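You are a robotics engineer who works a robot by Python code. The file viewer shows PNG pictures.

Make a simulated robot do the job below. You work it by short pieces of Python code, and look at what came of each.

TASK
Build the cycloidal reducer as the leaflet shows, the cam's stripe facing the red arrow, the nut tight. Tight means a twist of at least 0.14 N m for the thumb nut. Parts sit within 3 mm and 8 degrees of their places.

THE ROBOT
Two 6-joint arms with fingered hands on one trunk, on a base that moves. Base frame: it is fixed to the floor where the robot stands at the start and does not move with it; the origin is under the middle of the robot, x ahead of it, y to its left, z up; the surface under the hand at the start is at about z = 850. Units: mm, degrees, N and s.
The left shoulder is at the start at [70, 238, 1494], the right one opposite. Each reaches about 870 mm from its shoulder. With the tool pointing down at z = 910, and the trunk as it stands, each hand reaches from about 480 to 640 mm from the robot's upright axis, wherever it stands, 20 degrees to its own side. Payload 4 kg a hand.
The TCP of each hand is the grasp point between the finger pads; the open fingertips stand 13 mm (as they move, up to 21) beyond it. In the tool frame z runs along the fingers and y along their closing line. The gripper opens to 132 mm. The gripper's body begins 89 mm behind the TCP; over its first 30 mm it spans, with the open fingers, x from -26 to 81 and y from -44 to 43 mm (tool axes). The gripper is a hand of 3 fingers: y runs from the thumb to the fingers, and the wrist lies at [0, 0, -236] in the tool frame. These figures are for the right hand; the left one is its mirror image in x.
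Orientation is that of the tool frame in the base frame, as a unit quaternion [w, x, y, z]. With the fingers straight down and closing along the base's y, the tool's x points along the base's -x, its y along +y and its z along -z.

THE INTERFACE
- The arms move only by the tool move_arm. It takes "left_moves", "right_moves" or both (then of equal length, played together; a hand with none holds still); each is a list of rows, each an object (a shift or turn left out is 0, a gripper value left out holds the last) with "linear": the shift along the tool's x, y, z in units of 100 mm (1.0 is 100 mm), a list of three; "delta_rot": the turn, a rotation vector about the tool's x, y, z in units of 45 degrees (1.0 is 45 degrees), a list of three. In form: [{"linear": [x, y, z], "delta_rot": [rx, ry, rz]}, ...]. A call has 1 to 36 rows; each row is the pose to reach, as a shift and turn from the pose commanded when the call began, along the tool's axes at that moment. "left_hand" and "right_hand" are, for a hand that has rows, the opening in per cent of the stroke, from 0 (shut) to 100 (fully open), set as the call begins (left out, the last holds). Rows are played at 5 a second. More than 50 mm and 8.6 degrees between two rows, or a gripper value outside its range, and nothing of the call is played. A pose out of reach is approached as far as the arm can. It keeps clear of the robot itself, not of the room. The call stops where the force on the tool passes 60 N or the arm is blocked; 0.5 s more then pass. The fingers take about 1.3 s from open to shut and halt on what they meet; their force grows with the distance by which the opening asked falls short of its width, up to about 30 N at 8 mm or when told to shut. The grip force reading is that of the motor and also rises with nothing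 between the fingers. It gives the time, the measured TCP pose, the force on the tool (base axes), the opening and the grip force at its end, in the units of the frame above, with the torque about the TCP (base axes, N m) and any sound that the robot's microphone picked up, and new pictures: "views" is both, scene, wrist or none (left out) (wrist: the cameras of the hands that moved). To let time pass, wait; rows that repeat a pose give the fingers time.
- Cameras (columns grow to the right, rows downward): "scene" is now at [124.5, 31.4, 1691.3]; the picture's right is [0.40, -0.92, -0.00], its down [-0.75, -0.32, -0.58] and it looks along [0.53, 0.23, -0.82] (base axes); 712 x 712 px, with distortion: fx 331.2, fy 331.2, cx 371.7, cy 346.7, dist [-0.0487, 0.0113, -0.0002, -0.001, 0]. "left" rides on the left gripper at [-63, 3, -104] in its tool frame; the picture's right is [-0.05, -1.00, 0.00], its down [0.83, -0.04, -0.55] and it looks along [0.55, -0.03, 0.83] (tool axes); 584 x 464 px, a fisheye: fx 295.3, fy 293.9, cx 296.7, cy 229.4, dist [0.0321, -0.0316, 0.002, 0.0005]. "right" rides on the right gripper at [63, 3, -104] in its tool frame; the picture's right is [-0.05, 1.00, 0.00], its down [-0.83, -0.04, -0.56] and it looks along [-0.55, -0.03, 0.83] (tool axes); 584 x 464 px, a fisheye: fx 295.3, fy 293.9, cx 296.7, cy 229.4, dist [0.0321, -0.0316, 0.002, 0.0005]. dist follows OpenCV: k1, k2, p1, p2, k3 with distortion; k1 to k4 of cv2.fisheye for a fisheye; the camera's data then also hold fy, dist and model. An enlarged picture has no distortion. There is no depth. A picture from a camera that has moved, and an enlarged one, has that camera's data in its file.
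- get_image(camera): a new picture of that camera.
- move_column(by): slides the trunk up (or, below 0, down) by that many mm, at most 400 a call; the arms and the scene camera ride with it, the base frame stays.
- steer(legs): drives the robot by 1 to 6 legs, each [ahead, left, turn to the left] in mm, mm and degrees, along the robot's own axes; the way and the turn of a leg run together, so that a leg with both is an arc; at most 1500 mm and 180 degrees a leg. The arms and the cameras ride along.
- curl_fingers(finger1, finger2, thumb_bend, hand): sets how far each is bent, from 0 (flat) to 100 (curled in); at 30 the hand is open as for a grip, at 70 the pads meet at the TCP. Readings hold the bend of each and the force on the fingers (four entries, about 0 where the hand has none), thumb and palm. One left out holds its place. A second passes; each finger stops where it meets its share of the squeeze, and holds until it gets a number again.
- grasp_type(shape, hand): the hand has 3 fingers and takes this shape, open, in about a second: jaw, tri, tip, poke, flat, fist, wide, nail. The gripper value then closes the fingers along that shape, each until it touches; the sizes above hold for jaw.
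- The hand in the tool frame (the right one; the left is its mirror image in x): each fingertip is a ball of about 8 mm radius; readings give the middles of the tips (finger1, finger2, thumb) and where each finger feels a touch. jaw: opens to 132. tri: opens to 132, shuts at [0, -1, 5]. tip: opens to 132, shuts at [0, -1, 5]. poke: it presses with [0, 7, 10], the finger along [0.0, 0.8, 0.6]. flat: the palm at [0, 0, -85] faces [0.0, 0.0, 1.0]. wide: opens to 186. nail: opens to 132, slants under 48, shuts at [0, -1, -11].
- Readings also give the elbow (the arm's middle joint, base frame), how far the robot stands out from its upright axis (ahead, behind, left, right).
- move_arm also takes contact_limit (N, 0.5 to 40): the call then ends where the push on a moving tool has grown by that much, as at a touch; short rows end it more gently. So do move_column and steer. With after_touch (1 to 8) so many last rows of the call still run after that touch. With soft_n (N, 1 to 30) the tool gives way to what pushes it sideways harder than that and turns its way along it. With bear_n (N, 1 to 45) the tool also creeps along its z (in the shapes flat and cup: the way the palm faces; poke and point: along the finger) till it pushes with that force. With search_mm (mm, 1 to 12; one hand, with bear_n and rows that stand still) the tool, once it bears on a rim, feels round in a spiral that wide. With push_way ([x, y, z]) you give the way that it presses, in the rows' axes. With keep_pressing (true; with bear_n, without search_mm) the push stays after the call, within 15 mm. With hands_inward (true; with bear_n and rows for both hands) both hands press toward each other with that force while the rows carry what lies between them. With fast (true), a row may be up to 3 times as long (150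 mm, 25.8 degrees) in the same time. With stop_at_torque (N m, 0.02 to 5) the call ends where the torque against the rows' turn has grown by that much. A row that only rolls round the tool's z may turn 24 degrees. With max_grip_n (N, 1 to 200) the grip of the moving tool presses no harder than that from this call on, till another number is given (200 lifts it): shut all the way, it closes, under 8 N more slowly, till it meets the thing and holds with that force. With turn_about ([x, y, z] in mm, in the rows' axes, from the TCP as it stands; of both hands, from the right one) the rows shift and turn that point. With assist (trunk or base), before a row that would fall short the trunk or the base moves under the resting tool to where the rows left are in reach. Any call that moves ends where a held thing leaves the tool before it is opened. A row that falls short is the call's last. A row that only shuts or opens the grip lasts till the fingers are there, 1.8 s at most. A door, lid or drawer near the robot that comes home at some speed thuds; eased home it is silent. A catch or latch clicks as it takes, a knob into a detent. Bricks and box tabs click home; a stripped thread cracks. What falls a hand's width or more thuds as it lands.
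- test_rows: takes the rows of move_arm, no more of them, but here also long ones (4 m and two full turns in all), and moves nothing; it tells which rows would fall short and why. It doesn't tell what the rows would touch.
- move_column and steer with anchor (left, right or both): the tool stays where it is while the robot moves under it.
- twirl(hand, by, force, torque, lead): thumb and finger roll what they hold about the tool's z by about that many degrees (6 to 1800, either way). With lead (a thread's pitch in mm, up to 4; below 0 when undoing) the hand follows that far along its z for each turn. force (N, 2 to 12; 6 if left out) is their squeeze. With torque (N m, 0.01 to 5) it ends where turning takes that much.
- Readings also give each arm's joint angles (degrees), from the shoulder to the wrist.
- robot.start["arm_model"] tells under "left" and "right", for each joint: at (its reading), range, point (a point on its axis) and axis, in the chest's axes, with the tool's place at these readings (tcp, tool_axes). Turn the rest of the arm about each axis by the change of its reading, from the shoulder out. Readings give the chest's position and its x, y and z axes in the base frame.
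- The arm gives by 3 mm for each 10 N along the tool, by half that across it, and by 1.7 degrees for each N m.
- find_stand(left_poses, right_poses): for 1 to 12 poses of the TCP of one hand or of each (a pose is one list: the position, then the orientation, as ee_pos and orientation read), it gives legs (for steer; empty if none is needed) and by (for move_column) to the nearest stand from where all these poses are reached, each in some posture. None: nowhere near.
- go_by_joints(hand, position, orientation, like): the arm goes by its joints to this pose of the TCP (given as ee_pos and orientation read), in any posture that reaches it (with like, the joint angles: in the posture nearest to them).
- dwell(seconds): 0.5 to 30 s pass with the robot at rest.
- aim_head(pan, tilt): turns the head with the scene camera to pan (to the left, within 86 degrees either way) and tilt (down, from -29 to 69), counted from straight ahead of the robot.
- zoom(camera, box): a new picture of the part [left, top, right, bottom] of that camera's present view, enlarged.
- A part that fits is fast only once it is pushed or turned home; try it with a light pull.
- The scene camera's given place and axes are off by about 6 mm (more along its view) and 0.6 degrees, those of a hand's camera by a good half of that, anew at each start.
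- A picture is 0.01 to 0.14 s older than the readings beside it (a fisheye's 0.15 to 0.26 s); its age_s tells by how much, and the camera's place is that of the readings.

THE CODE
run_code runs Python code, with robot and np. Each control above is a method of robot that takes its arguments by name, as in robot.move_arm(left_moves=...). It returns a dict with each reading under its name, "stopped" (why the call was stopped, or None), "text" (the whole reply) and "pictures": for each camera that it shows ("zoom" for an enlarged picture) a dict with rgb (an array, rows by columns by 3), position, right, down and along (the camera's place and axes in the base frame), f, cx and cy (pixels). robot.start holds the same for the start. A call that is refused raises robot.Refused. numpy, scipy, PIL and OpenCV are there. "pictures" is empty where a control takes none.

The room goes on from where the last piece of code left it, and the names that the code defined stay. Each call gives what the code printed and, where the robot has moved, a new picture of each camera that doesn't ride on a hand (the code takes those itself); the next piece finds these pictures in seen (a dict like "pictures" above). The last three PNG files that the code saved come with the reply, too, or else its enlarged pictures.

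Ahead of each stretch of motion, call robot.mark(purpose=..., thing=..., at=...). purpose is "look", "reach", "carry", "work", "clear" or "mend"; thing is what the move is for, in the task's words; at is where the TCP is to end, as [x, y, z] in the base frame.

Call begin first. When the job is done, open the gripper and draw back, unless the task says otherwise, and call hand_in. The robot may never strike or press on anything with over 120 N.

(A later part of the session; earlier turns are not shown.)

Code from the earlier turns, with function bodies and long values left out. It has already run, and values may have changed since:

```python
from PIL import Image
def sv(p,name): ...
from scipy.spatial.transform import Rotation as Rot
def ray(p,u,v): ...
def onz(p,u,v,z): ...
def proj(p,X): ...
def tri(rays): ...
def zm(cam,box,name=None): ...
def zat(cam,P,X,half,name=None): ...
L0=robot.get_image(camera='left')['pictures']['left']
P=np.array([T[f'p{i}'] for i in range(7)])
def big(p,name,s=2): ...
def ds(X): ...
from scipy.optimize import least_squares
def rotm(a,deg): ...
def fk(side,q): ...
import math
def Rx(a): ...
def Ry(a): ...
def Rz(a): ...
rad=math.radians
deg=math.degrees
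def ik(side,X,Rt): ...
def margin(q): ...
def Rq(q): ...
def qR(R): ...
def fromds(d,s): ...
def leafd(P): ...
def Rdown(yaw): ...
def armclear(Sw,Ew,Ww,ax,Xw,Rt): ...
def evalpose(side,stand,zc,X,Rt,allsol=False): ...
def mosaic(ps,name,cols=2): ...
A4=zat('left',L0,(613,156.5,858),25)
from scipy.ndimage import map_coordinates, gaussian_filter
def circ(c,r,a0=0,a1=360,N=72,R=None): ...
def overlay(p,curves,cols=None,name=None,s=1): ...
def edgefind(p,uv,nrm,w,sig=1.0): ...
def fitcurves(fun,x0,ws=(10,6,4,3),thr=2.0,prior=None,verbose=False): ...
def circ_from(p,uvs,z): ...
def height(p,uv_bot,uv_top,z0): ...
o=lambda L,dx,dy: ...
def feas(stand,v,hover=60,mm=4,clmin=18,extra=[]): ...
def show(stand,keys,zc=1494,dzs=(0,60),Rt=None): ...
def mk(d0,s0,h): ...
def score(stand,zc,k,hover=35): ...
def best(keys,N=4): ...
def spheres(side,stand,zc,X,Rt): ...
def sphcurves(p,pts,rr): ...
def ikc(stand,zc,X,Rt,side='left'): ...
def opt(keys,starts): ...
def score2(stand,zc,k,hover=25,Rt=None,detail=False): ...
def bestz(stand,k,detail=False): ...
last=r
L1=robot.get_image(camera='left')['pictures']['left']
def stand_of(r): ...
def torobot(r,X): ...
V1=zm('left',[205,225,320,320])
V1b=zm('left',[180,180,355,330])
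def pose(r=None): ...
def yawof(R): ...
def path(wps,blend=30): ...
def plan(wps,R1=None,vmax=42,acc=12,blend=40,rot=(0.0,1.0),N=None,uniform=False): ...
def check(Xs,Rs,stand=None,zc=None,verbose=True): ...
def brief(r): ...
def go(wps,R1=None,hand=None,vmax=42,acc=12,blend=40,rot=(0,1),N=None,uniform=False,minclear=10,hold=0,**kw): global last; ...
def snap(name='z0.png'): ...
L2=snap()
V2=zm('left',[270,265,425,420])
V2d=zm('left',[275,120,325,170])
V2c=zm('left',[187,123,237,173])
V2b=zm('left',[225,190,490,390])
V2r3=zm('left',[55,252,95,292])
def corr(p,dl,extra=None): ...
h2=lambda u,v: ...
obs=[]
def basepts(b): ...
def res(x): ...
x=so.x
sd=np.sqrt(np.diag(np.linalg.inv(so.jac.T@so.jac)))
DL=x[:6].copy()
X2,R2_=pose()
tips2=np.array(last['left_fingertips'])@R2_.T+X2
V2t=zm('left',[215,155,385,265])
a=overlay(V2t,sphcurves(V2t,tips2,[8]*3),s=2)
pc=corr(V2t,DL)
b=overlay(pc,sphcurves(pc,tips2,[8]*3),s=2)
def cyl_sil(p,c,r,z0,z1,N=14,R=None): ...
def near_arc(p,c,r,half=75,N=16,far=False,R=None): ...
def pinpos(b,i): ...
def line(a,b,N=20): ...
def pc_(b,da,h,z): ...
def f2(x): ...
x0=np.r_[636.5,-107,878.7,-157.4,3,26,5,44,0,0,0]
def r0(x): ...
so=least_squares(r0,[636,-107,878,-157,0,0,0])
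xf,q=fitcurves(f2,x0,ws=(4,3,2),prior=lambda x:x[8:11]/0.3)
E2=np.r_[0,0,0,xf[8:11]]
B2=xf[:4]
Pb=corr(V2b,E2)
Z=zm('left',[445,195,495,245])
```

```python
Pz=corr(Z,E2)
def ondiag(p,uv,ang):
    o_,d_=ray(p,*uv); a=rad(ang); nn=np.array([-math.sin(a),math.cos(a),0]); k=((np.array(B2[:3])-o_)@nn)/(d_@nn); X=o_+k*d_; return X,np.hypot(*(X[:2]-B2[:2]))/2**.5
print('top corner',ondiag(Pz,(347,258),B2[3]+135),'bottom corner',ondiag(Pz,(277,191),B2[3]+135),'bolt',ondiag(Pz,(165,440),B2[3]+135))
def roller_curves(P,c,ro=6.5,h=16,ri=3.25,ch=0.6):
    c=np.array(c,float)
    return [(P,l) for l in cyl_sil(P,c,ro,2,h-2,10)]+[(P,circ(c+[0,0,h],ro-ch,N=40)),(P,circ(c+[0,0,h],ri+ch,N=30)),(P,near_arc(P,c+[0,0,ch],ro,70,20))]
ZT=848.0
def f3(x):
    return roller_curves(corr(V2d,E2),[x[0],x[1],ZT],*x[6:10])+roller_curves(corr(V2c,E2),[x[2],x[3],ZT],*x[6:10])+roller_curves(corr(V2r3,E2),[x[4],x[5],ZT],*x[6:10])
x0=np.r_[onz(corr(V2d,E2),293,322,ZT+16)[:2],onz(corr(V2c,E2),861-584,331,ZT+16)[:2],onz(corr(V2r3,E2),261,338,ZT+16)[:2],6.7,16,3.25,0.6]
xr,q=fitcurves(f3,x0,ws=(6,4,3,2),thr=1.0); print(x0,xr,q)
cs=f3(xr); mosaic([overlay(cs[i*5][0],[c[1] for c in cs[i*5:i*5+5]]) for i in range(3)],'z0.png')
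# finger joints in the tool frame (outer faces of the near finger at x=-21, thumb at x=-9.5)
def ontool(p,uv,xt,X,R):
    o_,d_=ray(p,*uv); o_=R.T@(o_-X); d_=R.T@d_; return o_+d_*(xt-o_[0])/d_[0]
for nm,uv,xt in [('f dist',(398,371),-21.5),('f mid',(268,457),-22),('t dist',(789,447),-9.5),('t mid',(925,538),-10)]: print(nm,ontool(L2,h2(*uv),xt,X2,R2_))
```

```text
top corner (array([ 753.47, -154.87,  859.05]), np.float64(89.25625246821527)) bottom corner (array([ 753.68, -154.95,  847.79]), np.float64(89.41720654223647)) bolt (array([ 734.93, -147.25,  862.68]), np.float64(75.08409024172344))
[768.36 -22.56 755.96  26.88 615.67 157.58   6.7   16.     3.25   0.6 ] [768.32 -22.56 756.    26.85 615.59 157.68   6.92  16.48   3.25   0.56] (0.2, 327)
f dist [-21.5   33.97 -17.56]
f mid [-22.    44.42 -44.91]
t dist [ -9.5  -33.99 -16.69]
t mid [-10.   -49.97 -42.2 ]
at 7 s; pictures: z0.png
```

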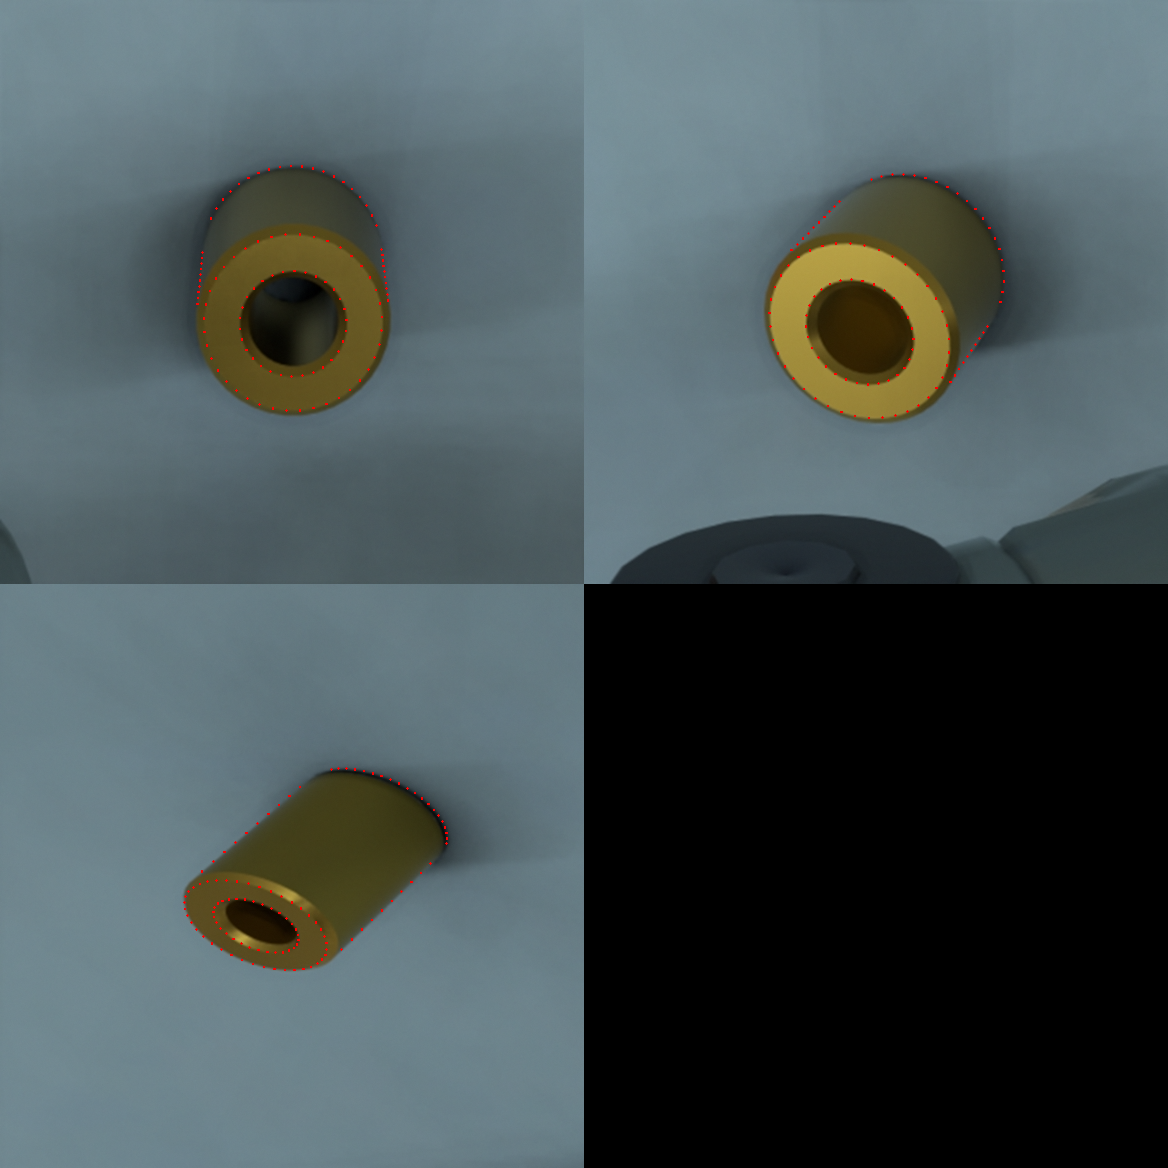

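```python
DL=np.r_[0,0,0,-0.03,-0.17,-0.08]
loc={'d':xr[0:2],'c':xr[2:4],'r3':xr[4:6]}
GOFF=np.array([1.0,2.0,0])
Rt=Rdown(10); tgt=np.r_[loc['d'],864.5]-Rt@GOFF
robot.mark(purpose='reach',thing='roller',at=[float(v) for v in tgt])
go([tgt+[0,0,22],tgt],Rt,vmax=18,acc=7,blend=15)
L3=snap(None); V3=zm('left',[215,155,385,265]); X3,R3=pose()
def fit_roller(P,c0,ws=(8,5,3,2),z=None):
    z=ZT if z is None else z
    f=lambda x:roller_curves(P,[x[0],x[1],x[2]],6.92,16.48,3.25,0.56)
    x,q=fitcurves(f,[c0[0],c0[1],z],ws=ws,thr=1.0); return x,q,overlay(P,[c[1] for c in f(x)])
x,q,ov=fit_roller(corr(V3,DL),loc['d'],ws=(14,8,5,3,2)); print(x,q,'tool',R3.T@(x-X3)); big(ov,'z0.png')
```

```text
rows 6 clear 47 (14, array([770., -24., 864.])) joint margin 45.6 q end [ -8.  43.   0.  64.  49. -64. 117.] min elbow 64 max dq 4.4
t 8.5 pos [768.2 -25.3 864. ] yaw 10.0 tilt [ 0.13 -0.22] F [0.1, 0.0, -0.2] T [0.0, -0.02, 0.04] gap 32.9 grip 0.1 ff [0.0, 0.1, 0.0, 0.0, 0.1, 0.0] tips [[-12.7, 22.6, 5.0], [12.1, 22.7, 5.1], [-0.2, -24.8, 4.2]] zc 1493.8  
   | left joints allow a turn about the tool's z of: [290.0, -50.0]
[769.25 -22.63 845.39] (0.43, 105) tool [-1.47  2.52 18.6 ]
at 9 s; pictures: scene, z0.png
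```

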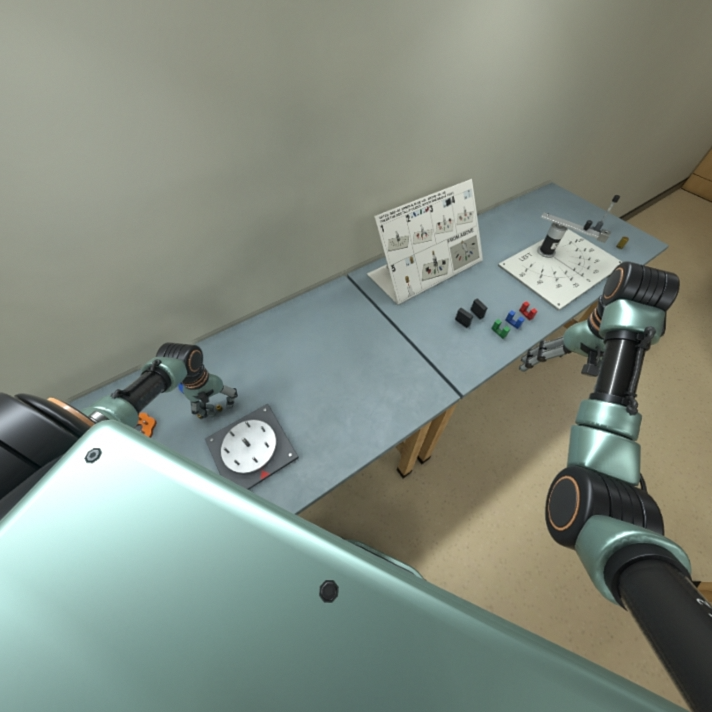

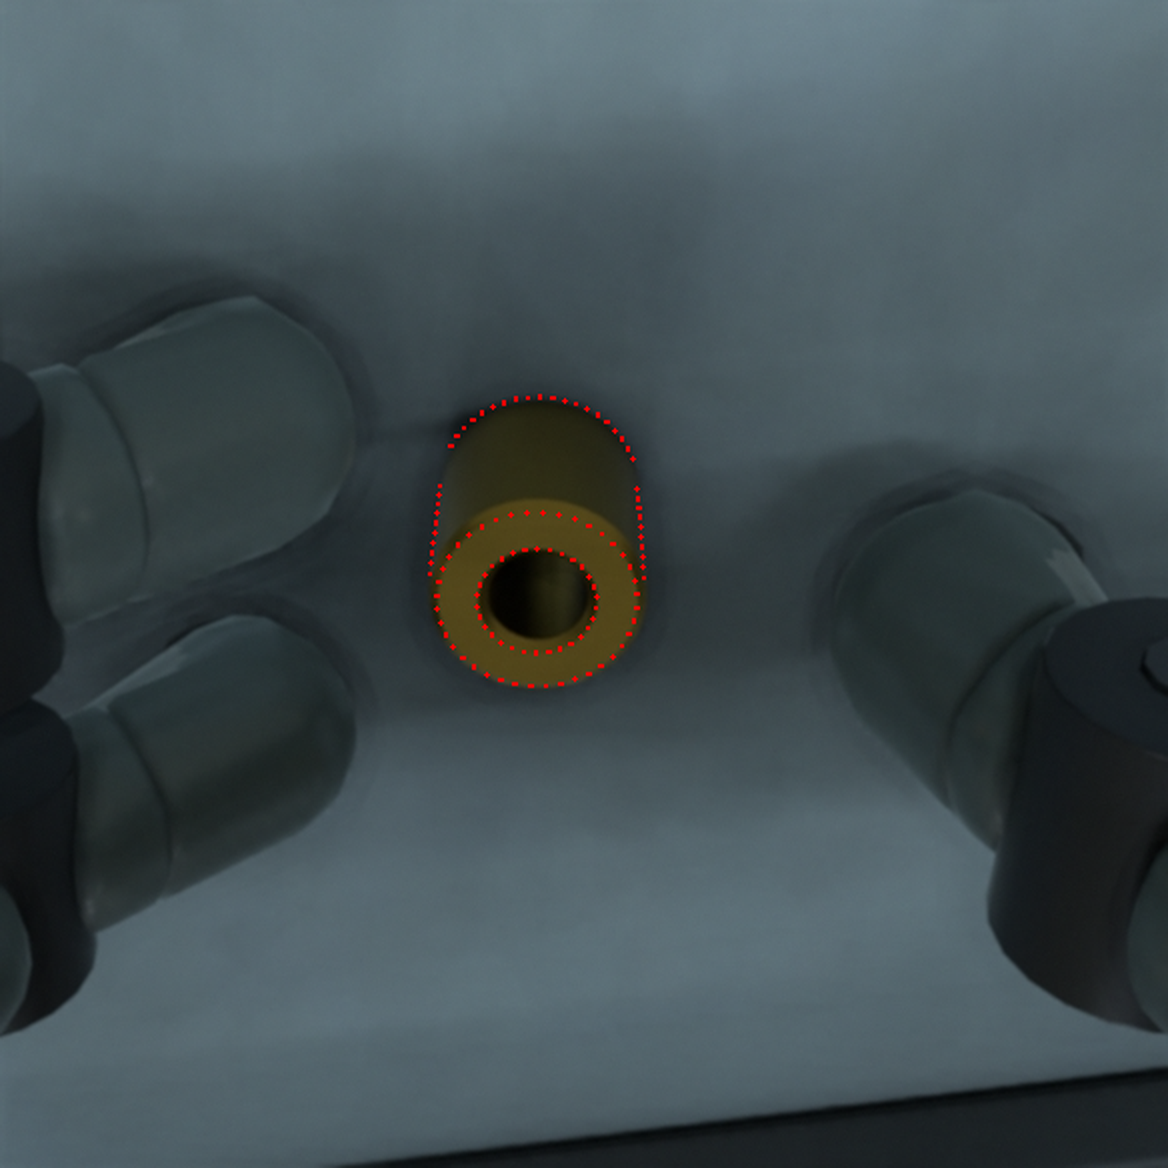

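```python
def camrel(p,X,R):
    Rc=np.stack([p['right'],p['down'],p['along']],1); return R.T@(p['position']-X), R.T@Rc
X0_,R0_=pose(robot.start)
for nm,p,X,R in [('0',L0,X0_,R0_),('1',L1,np.array([799.2,-277.2,1084.7]),Rq([-0.001,0.31,0.951,0.001])),('2',L2,X2,R2_),('3',L3,X3,R3),('3z',V3,X3,R3)]:
    a,b=camrel(p,X,R); print(nm,a,np.round(b.T.ravel(),4).tolist())
S3z=zm('scene',[185,380,240,435]); sv(S3z,'z0.png')
```

```text
0 [ -62.89    3.9  -103.13] [-0.0513, -0.9987, -0.0009, 0.8312, -0.0423, -0.5542, 0.5536, -0.0292, 0.8323]
1 [ -63.15    3.31 -103.06] [-0.0532, -0.9986, -0.001, 0.83, -0.0437, -0.556, 0.5552, -0.0305, 0.8312]
2 [ -62.6     3.75 -103.23] [-0.0508, -0.9987, 0.0004, 0.8313, -0.0424, -0.5542, 0.5535, -0.0278, 0.8324]
3 [ -63.59    3.94 -104.51] [-0.053, -0.9986, -0.0003, 0.8311, -0.0439, -0.5544, 0.5537, -0.0296, 0.8322]
3z [ -63.59    3.94 -104.51] [-0.053, -0.9986, -0.0003, 0.8311, -0.0439, -0.5544, 0.5537, -0.0296, 0.8322]
at 9 s; pictures: z0.png
```

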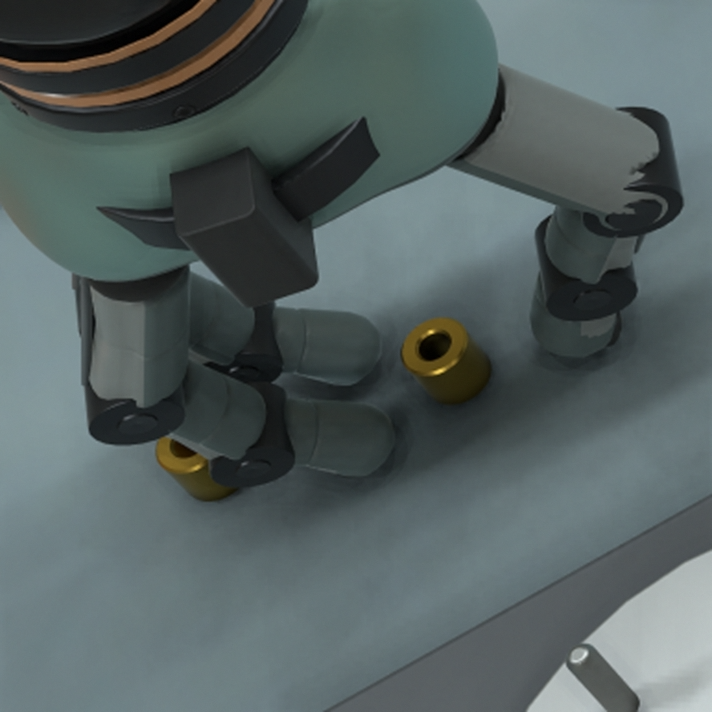

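```python
big(L3,'z0.png')
uv=proj(L3,np.array(B2[:3])+[0,0,15]); V3b=zm('left',[uv[0]-85,uv[1]-85,uv[0]+85,uv[1]+85])
def base_curves(P,b,pins=range(7),shaft=True,top=True):
    out=[]
    for i in pins:
        c=pinpos(b,i); out+=[(P,l) for l in cyl_sil(P,c,2.93,2,24)]+[(P,near_arc(P,c,2.93))]
        if top: out+=[(P,near_arc(P,c+[0,0,28.13],1.8,50,8,True))]
    if shaft:
        c=np.array(b[:3]); out+=[(P,l) for l in cyl_sil(P,c,4.9,2,34)]+[(P,near_arc(P,c,4.9)),(P,near_arc(P,c+[0,0,45.85],3.2,60,10,True))]
    return out
P=corr(V3b,DL); overlay(P,[c[1] for c in base_curves(P,B2)],name='z1.png',s=2)
```

```text
Traceback (most recent call last):
  File "code32", line 3, in <module>
    uv=proj(L3,np.array(B2[:3])+[0,0,15]); V3b=zm('left',[uv[0]-85,uv[1]-85,uv[0]+85,uv[1]+85])
                                               ~~^^^^^^^^^^^^^^^^^^^^^^^^^^^^^^^^^^^^^^^^^^^^^^
  File "code4", line 46, in zm
    p=robot.zoom(camera=cam,box=[int(round(b)) for b in box])['pictures']['zoom']
      ~~~~~~~~~~^^^^^^^^^^^^^^^^^^^^^^^^^^^^^^^^^^^^^^^^^^^^^
Refused: 500 is not a number from 0 to 464
at 9 s; pictures: z0.png
```

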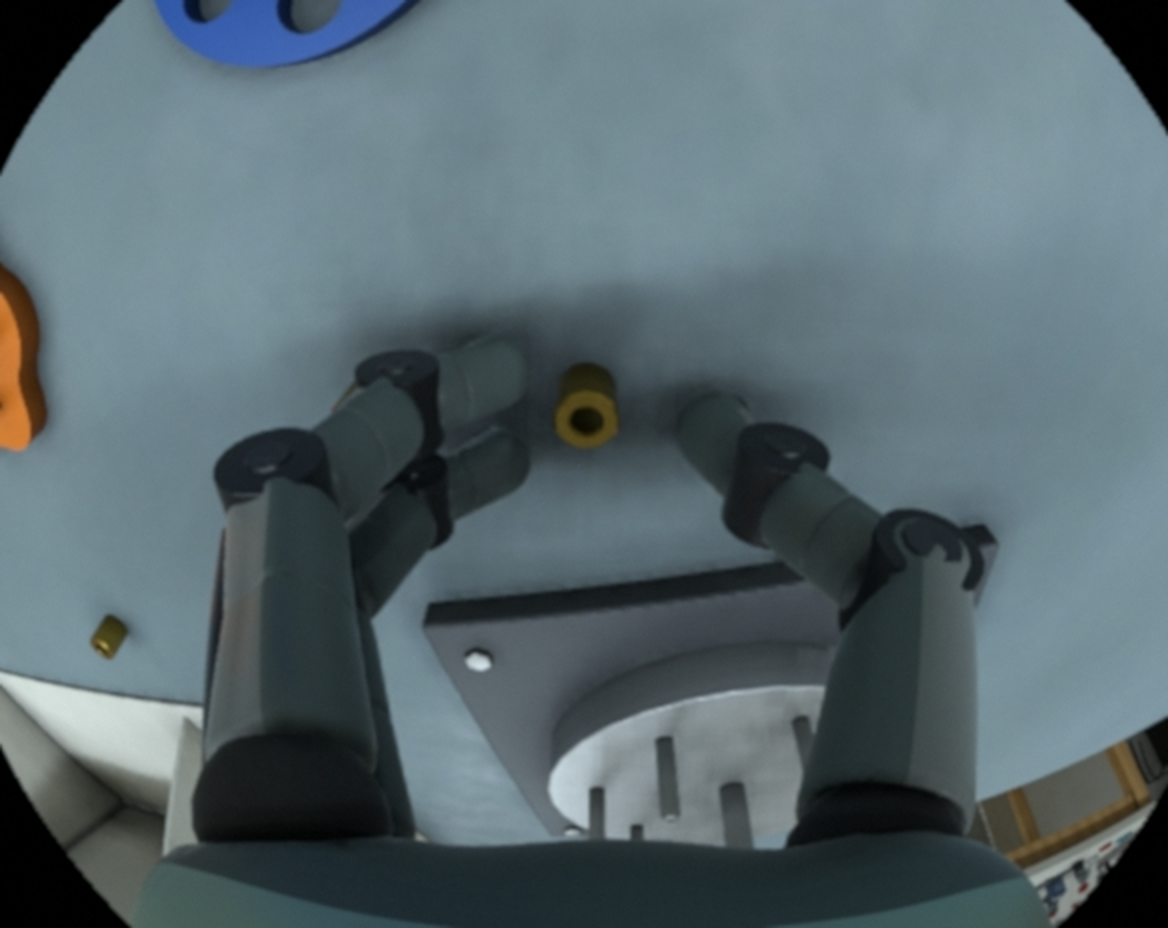

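```python
def zm(cam,box,name=None):
    W,H=(712,712) if cam=='scene' else (584,464)
    b=[int(round(v)) for v in box]; b=[max(0,b[0]),max(0,b[1]),min(W,b[2]),min(H,b[3])]
    p=robot.zoom(camera=cam,box=b)['pictures']['zoom']
    if name: sv(p,name)
    return p
V3b=zm('left',[280,320,420,440]); V3r=zm('left',[35,300,75,340])
def f4(e):
    P=corr(V3b,DL,e); out=[]
    for i,zt in ((2,14),(3,24),(4,8)):
        c=pinpos(B2,i); out+=[(P,l) for l in cyl_sil(P,c,2.93,1,zt)]+[(P,near_arc(P,c,2.93))]
    c=pinpos(B2,3); out+=[(P,near_arc(P,c+[0,0,28.13],1.8,50,8,True))]
    c=np.array(B2[:3]); out+=[(P,l) for l in cyl_sil(P,c,4.9,1,18)]+[(P,near_arc(P,c,4.9))]
    out+=roller_curves(corr(V3,DL,e),[*loc['d'],ZT],6.92,16.48,3.25,0.56)+roller_curves(corr(V3r,DL,e),[*loc['r3'],ZT],6.92,16.48,3.25,0.56)
    return out
def draw(cs,name,cols=2):
    groups={}
    for it in cs: groups.setdefault(id(it[0]['rgb']),[it[0],[]])[1].append(it[1])
    mosaic([overlay(p,c) for p,c in groups.values()],name,cols)
draw(f4(np.zeros(6)),'z0.png',3)
e,q=fitcurves(f4,np.zeros(6),ws=(20,12,8,5,3,2),thr=1.0); print(e,q); draw(f4(e),'z1.png',3)
print(corr(V3,DL,e)['position']-V3['position'])
```

```text
[-0.76  2.94 -2.37  0.32  0.23  0.16] (0.36, 336)
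[-1.29  0.5   3.6 ]
at 9 s; pictures: z0.png, z1.png
```

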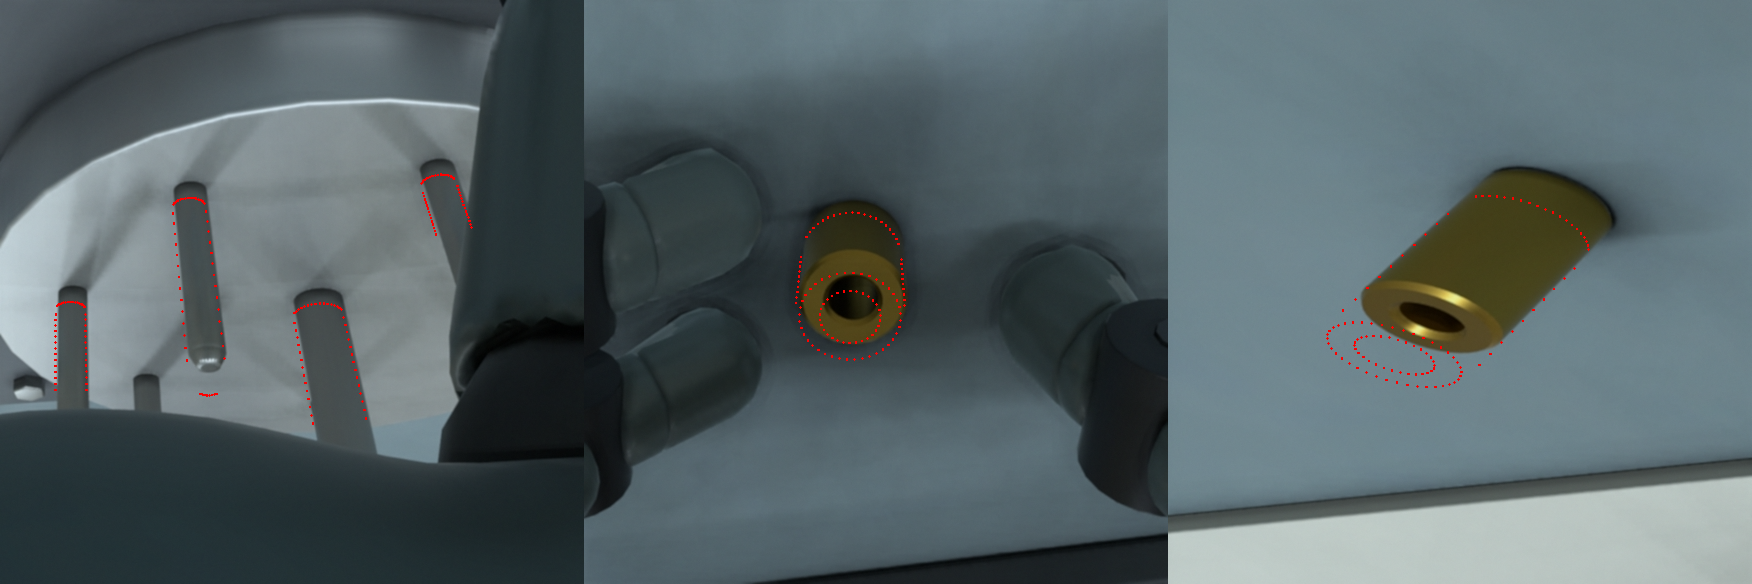

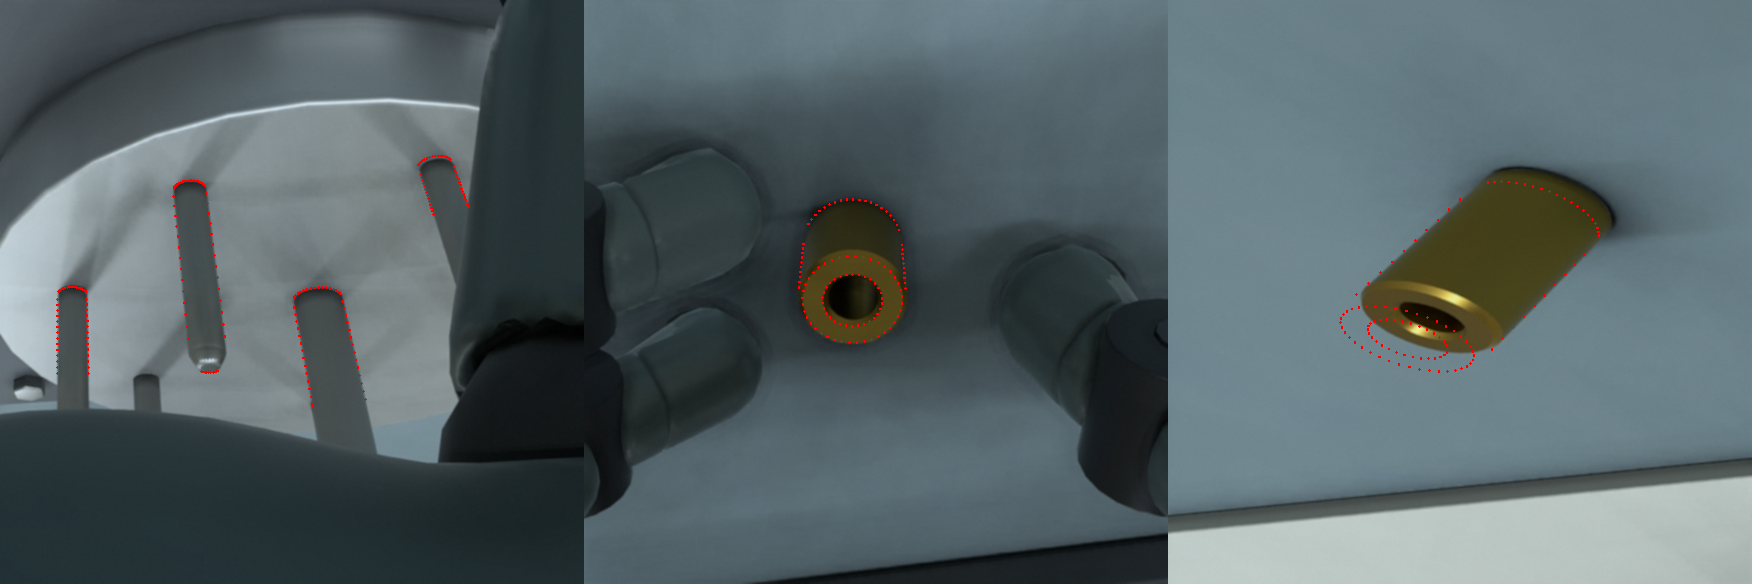

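```python
r=robot.get_image(camera='left'); print(r['text'][:600]); print([p['age_s'] for p in (L3,V3,V3b,V3r,r['pictures']['left'])], r['pictures']['left']['position'],L3['position'],V3b['position'])
V3n=zm('left',[215,155,385,265]); V3bn=zm('left',[280,320,420,440])
d1=np.abs(V3n['rgb'].astype(int)-V3['rgb']).sum(2); d2=np.abs(V3bn['rgb'].astype(int)-V3b['rgb']).sum(2); print(d1.mean(),d1.max(),d2.mean(),d2.max())
mosaic([V3,V3n],'z0.png')
```

```text
taken
[0.216, 0.216, 0.216, 0.216, 0.216] [829.9 -10.  968.6] [829.9 -10.  968.6] [829.9 -10.  968.6]
23.17874483955714 47 10.721429911803341 34
at 9 s; pictures: z0.png
```

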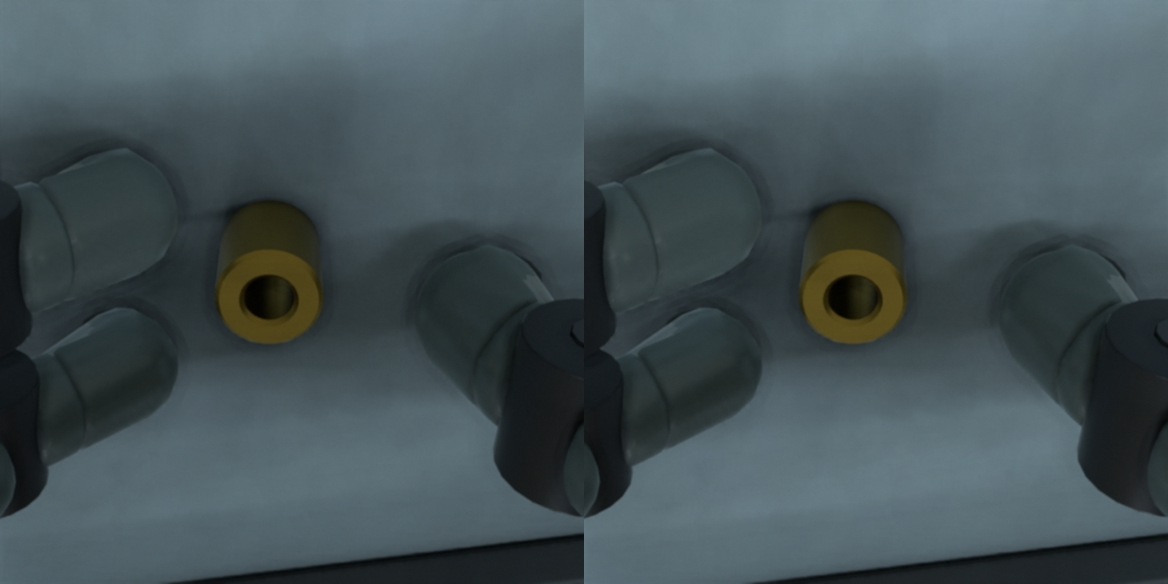

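```python
last=robot.dwell(seconds=0.5); brief(last)
V3=zm('left',[215,155,385,265]); V3b=zm('left',[280,320,420,440]); V3r=zm('left',[35,300,75,340]); X3,R3=pose()
print(V3['position'],V3['age_s'],camrel(V3,X3,R3)[0])
draw(f4(np.zeros(6)),'z0.png',3)
e,q=fitcurves(f4,np.zeros(6),ws=(12,8,5,3,2),thr=1.0); print(e,q); draw(f4(e),'z1.png',3)
print(corr(V3,DL,e)['position']-V3['position'])
```

```text
t 9.0 pos [768.2 -25.2 864.2] yaw 10.0 tilt [ 0.12 -0.1 ] F [-0.6, -0.8, 0.6] T [0.01, -0.03, 0.01] gap 32.9 grip 0.1 ff [0.1, 0.0, 0.1, 0.0, 0.0, 0.0] tips [[-12.7, 22.6, 5.0], [12.1, 22.7, 5.1], [-0.2, -24.8, 4.2]] zc 1493.8  
   | left_mean force: [0.41, 0.02, 0.34]
   | right_mean force: [-0.09, 0.26, -0.12]
[829.7 -10.  968.9] 0.194 [ -63.39    4.08 -104.59]
[ 0.81  0.49 -0.12  0.01 -0.22 -0.06] (0.21, 398)
[-0.15 -0.87  0.38]
at 9 s; pictures: scene, z0.png, z1.png
```

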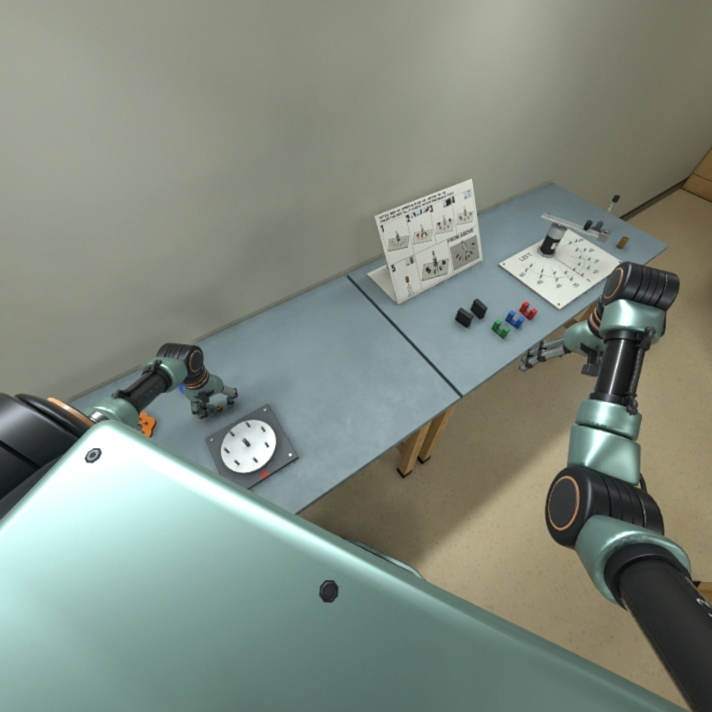

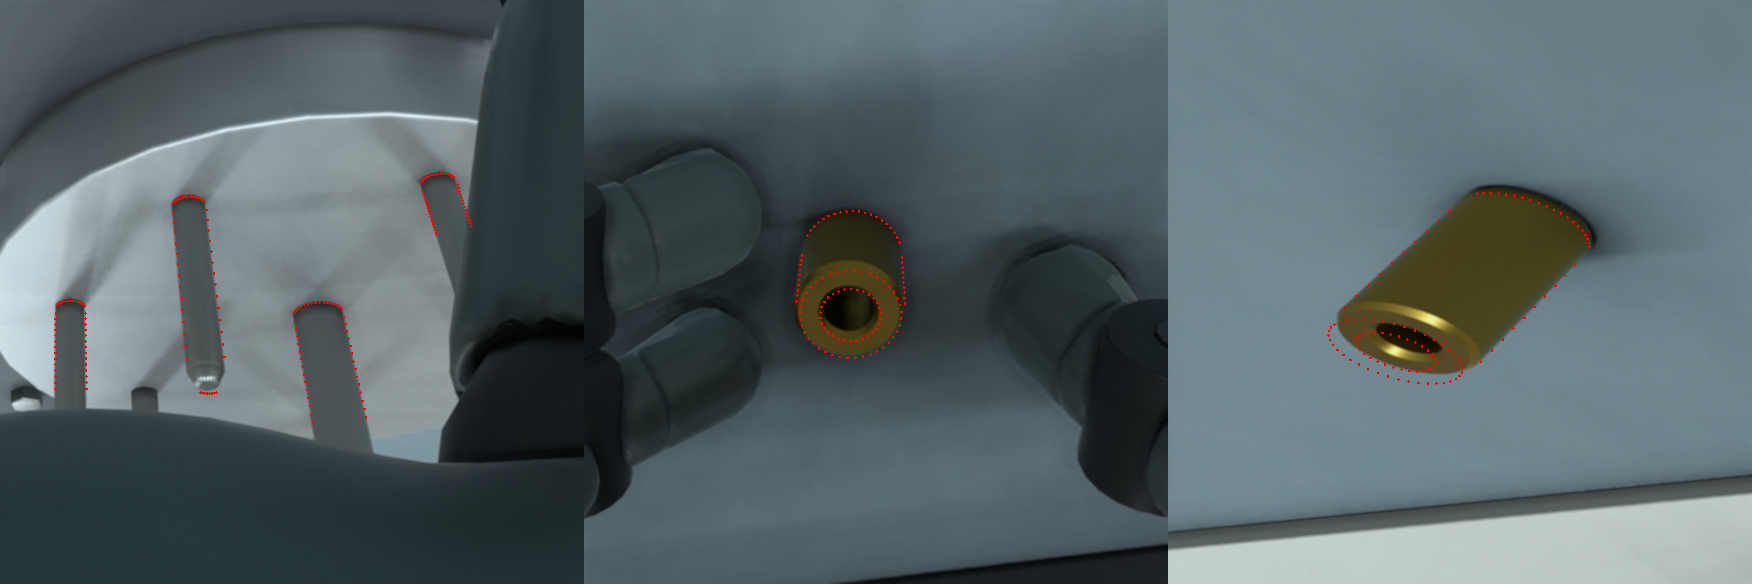

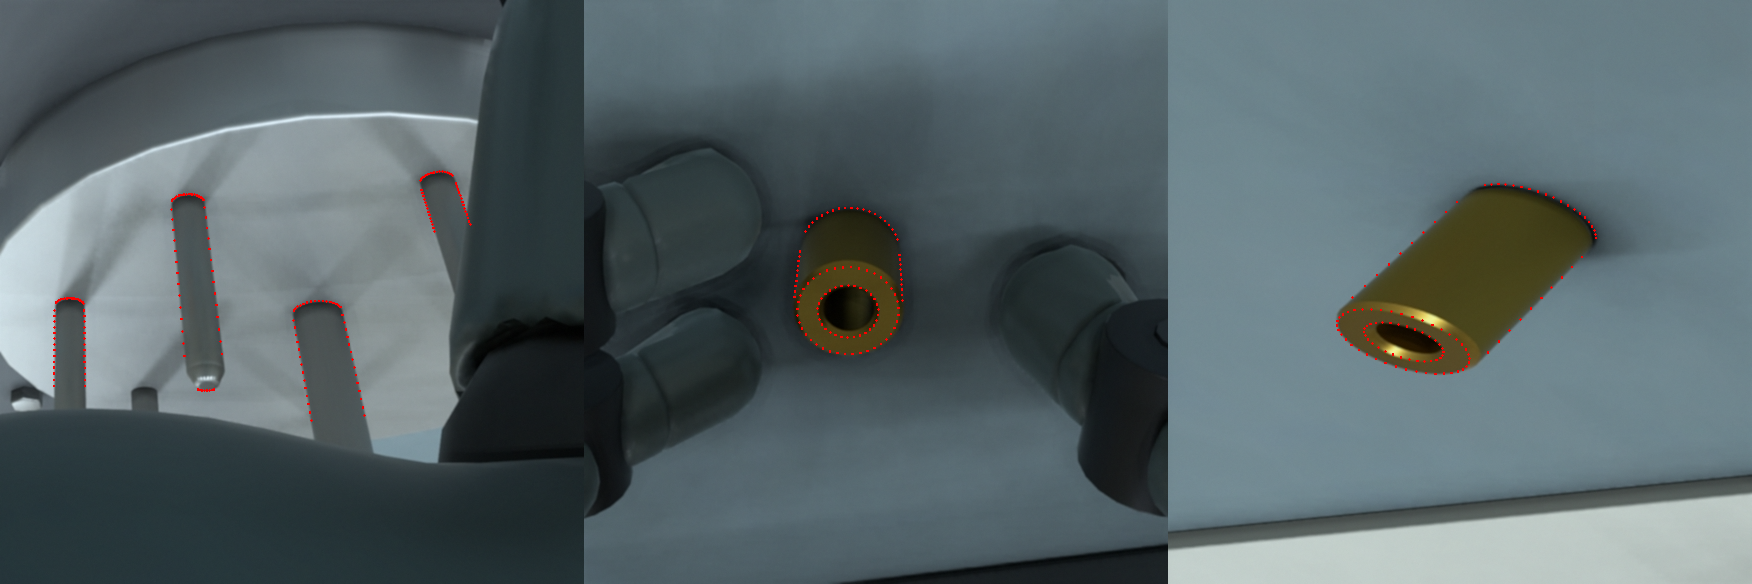

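```python
robot.mark(purpose='reach',thing='roller',at=[769.5,-24.5,864.2])
row={'linear':[-0.015,0.006,0],'delta_rot':[0,0,0]}
last=robot.move_arm(left_moves=[row,row,row],left_hand=0,max_grip_n=7); brief(last)
V4=zm('left',[240,160,360,260]); S4z=zm('scene',[185,380,240,435]); mosaic([V4,S4z],'z0.png')
```

```text
t 10.1 pos [770.8 -24.9 864.6] yaw 10.0 tilt [ 0.12 -0.1 ] F [-0.2, 0.6, 0.2] T [0.03, 0.0, 0.01] gap 13.5 grip 0.1 ff [0.1, 0.0, 0.0, 0.0, 0.0, 0.0] tips [[-11.8, 13.1, 5.4], [11.9, 14.0, 4.6], [0.0, -15.5, 3.6]] zc 1493.8  
   | left_mean force: [0.15, 0.06, -0.25]
   | right_mean force: [0.13, -0.18, 0.01]
   | left joints allow a turn about the tool's z of: [290.0, -50.0]
at 10 s; pictures: scene, z0.png
```

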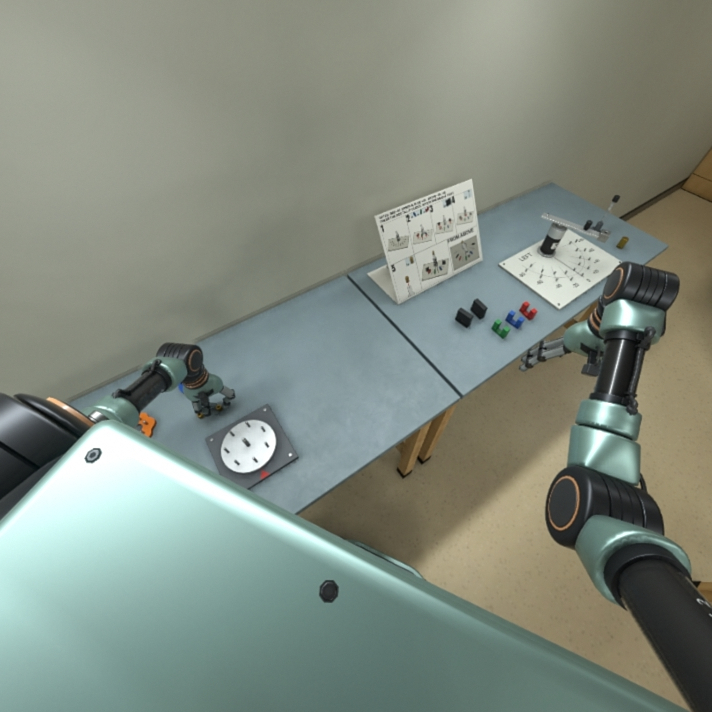

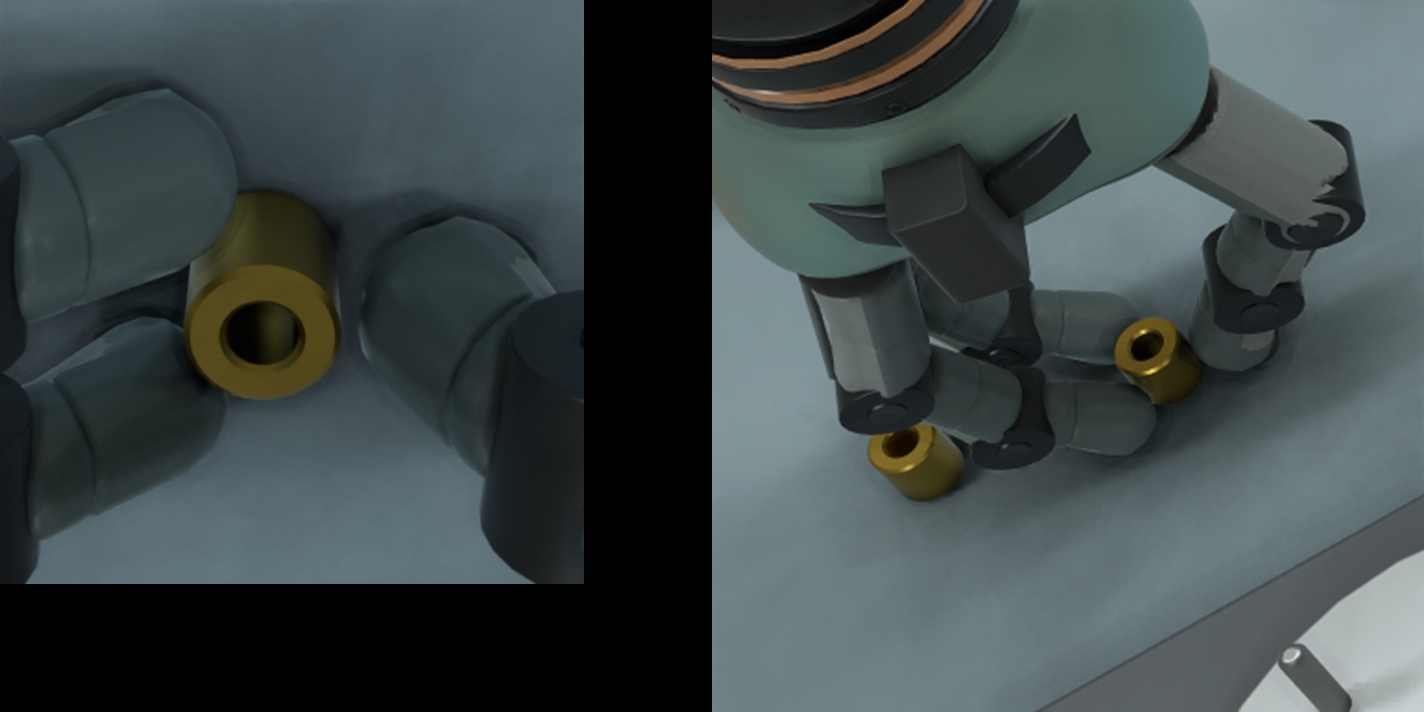

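```python
last=robot.dwell(seconds=0.5); brief(last)
V4=zm('left',[240,160,360,260]); S4z=zm('scene',[185,380,240,435]); mosaic([V4,S4z],'z0.png')
```

```text
t 10.8 pos [770.8 -24.7 864.6] yaw 10.0 tilt [ 0.12 -0.1 ] F [0.1, 0.5, 0.5] T [0.01, 0.01, 0.01] gap 5.1 grip 5.0 ff [0.6, 0.3, 0.1, 0.1, 0.6, 0.0] tips [[-11.9, 6.9, 5.8], [12.5, 11.2, 5.8], [-0.6, -14.2, 3.7]] zc 1493.8  
   | left_mean force: [-0.31, 0.07, 0.4]
   | left_touch: [[-4.7, 3.8, 7.1], [5.6, 5.9, 5.0], [0.6, -4.6, 4.4]]
   | right_mean force: [-0.23, -0.46, -0.23]
at 11 s; pictures: scene, z0.png
```

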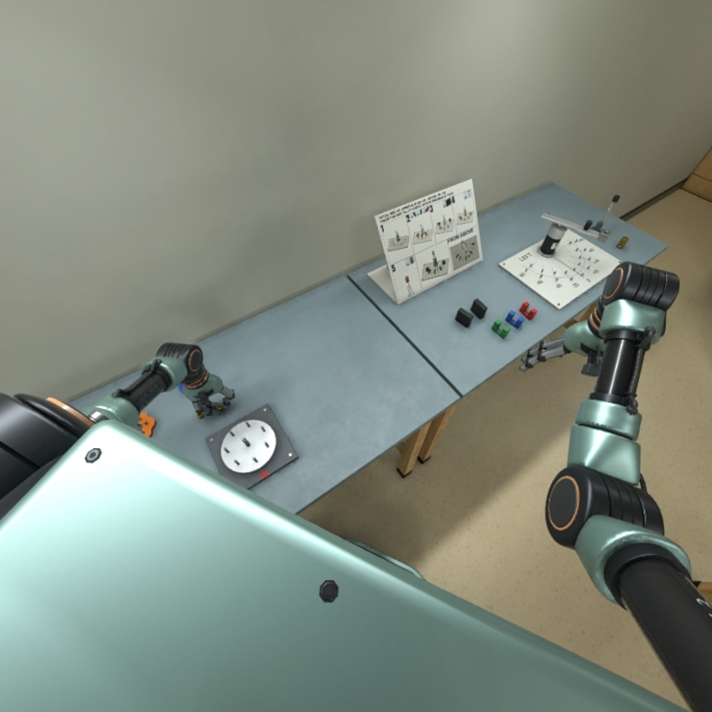

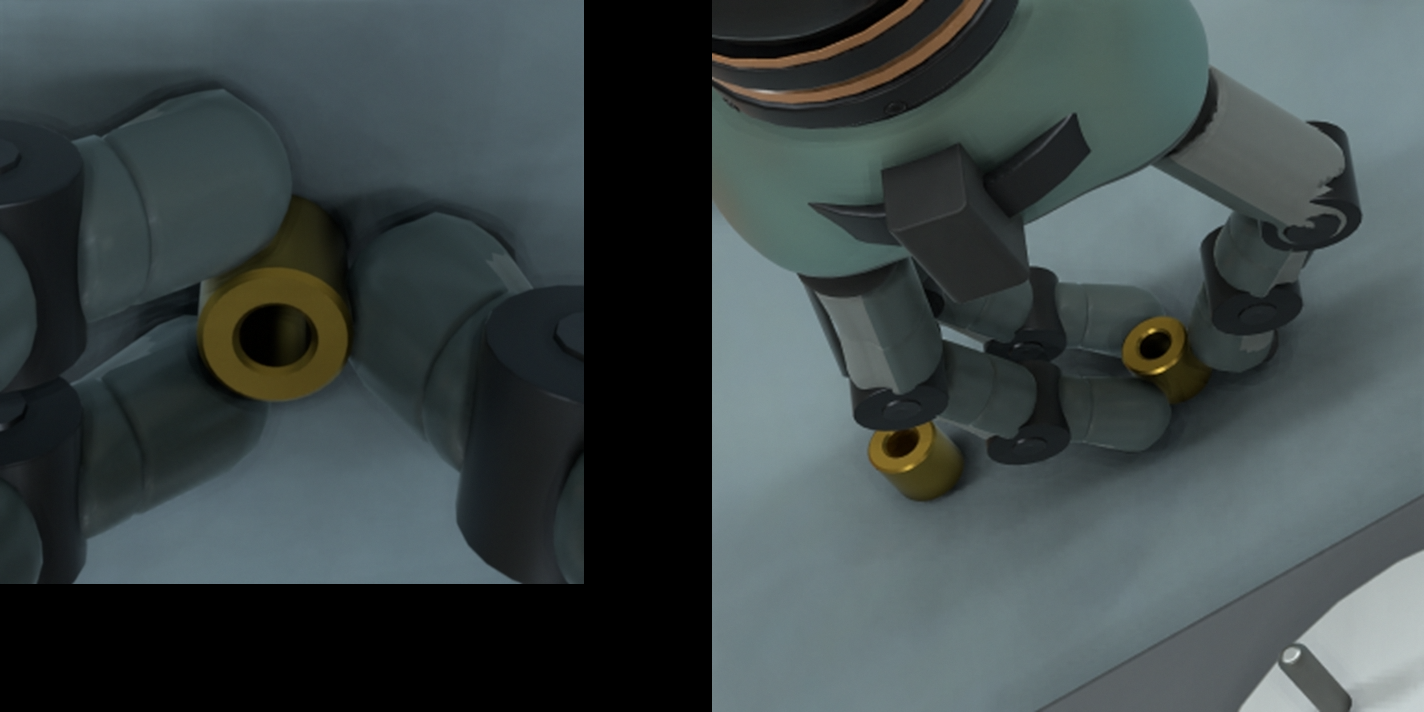

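```python
last=robot.dwell(seconds=0.5); brief(last)
L4=snap('z0.png'); X4,R4=pose()
def finger_spheres(gap):
    a=gap/2+8; S=[]
    for x in (-12,12):
        tip=np.array([x,a-1,5.]); dj=np.array([x,a*0.85+14,-17.]); mj=np.array([x,a*0.55+32,-44.])
        for s in np.linspace(0,1,4): S.append((tip+(dj-tip)*s,8+2.5*(s==1)))
        for s in (.33,.66,1): S.append((dj+(mj-dj)*s,9+3*(s==1)))
    tip=np.array([0,-a,4.]); dj=np.array([0,-(a*0.85+14),-17.]); mj=np.array([0,-(a*0.55+37),-42.])
    for s in np.linspace(0,1,4): S.append((tip+(dj-tip)*s,8+2.5*(s==1)))
    for s in (.33,.66,1): S.append((dj+(mj-dj)*s,9+3*(s==1)))
    return np.array([s[0] for s in S]),np.array([s[1] for s in S])
def cyl_dist(P,c,r,h):
    dr=np.hypot(P[:,0]-c[0],P[:,1]-c[1])-r; dz=P[:,2]-(c[2]+h)
    return np.where((dr>0)&(dz>0),np.hypot(dr,dz),np.maximum(dr,dz))
def pinclear(i,yaw,gap=22,filled=range(7)):
    c=pinpos(B2,i); S,rr=finger_spheres(gap); P=S@Rdown(yaw).T+c+[0,0,16]
    d=[(cyl_dist(P,B2[:3],5,46)-rr).min()]
    for j in range(7):
        if j!=i:
            d.append((cyl_dist(P,pinpos(B2,j),3,28)-rr).min())
            if j in filled: d.append((cyl_dist(P,pinpos(B2,j),7,16.5)-rr).min())
    return min(d)
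ys=list(range(-70,71,10)); print('   ',ys)
for i in range(7): print(i,[round(pinclear(i,y),1).item() for y in ys])
for nm,uv,xt in [('f dist',(398,371),-21.5)]: pass
```

```text
t 11.3 pos [770.8 -24.8 864.5] yaw 10.0 tilt [ 0.12 -0.1 ] F [-0.7, 0.8, 0.2] T [0.03, 0.04, 0.04] gap 4.2 grip 4.8 ff [1.5, 3.1, 0.0, 0.1, 3.9, 0.1] tips [[-11.8, 7.3, 4.4], [12.2, 9.3, 4.4], [0.2, -11.1, 4.5]] zc 1493.8  
   | left_mean force: [0.51, 0.15, -0.03]
   | left_touch: [[-6.1, 3.8, 5.6], [6.6, 6.3, 4.7], [0.9, -4.5, 4.5]]
   | right_mean force: [-0.36, 0.15, -0.11]
    [-70, -60, -50, -40, -30, -20, -10, 0, 10, 20, 30, 40, 50, 60, 70]
0 [2.3, 0.0, -2.1, -0.0, -0.7, -0.7, 2.1, 3.8, 0.1, -1.1, 0.9, 1.8, 0.9, 2.6, 6.2]
1 [-0.5, 2.7, 3.1, -0.3, -1.0, 1.4, 1.5, 1.0, 3.0, 6.8, 11.5, 5.2, -0.9, -4.1, -2.1]
2 [1.9, 1.3, 1.2, 3.5, 7.5, 11.2, 4.3, -1.6, -4.1, -1.4, 4.5, 11.5, 7.3, 3.4, 1.1]
3 [10.2, 3.3, -2.3, -4.0, -0.7, 5.5, 11.3, 6.7, 2.9, 1.0, 1.6, 1.2, -1.0, -0.2, 3.3]
4 [6.5, 10.6, 6.1, 2.5, 0.9, 1.9, 0.7, -1.1, 0.2, 3.9, 2.0, -0.8, -0.6, -0.2, -2.1]
5 [2.2, 0.3, -1.1, 0.6, 4.6, 1.4, -1.0, -0.3, -0.7, -2.1, 0.8, 1.3, -1.9, -1.0, -0.1]
6 [0.9, -1.1, 0.0, -1.2, -1.9, 1.5, 0.6, -2.1, -0.6, -0.4, -0.9, 1.6, 4.4, 0.5, -1.1]
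at 11 s; pictures: scene, z0.png
```

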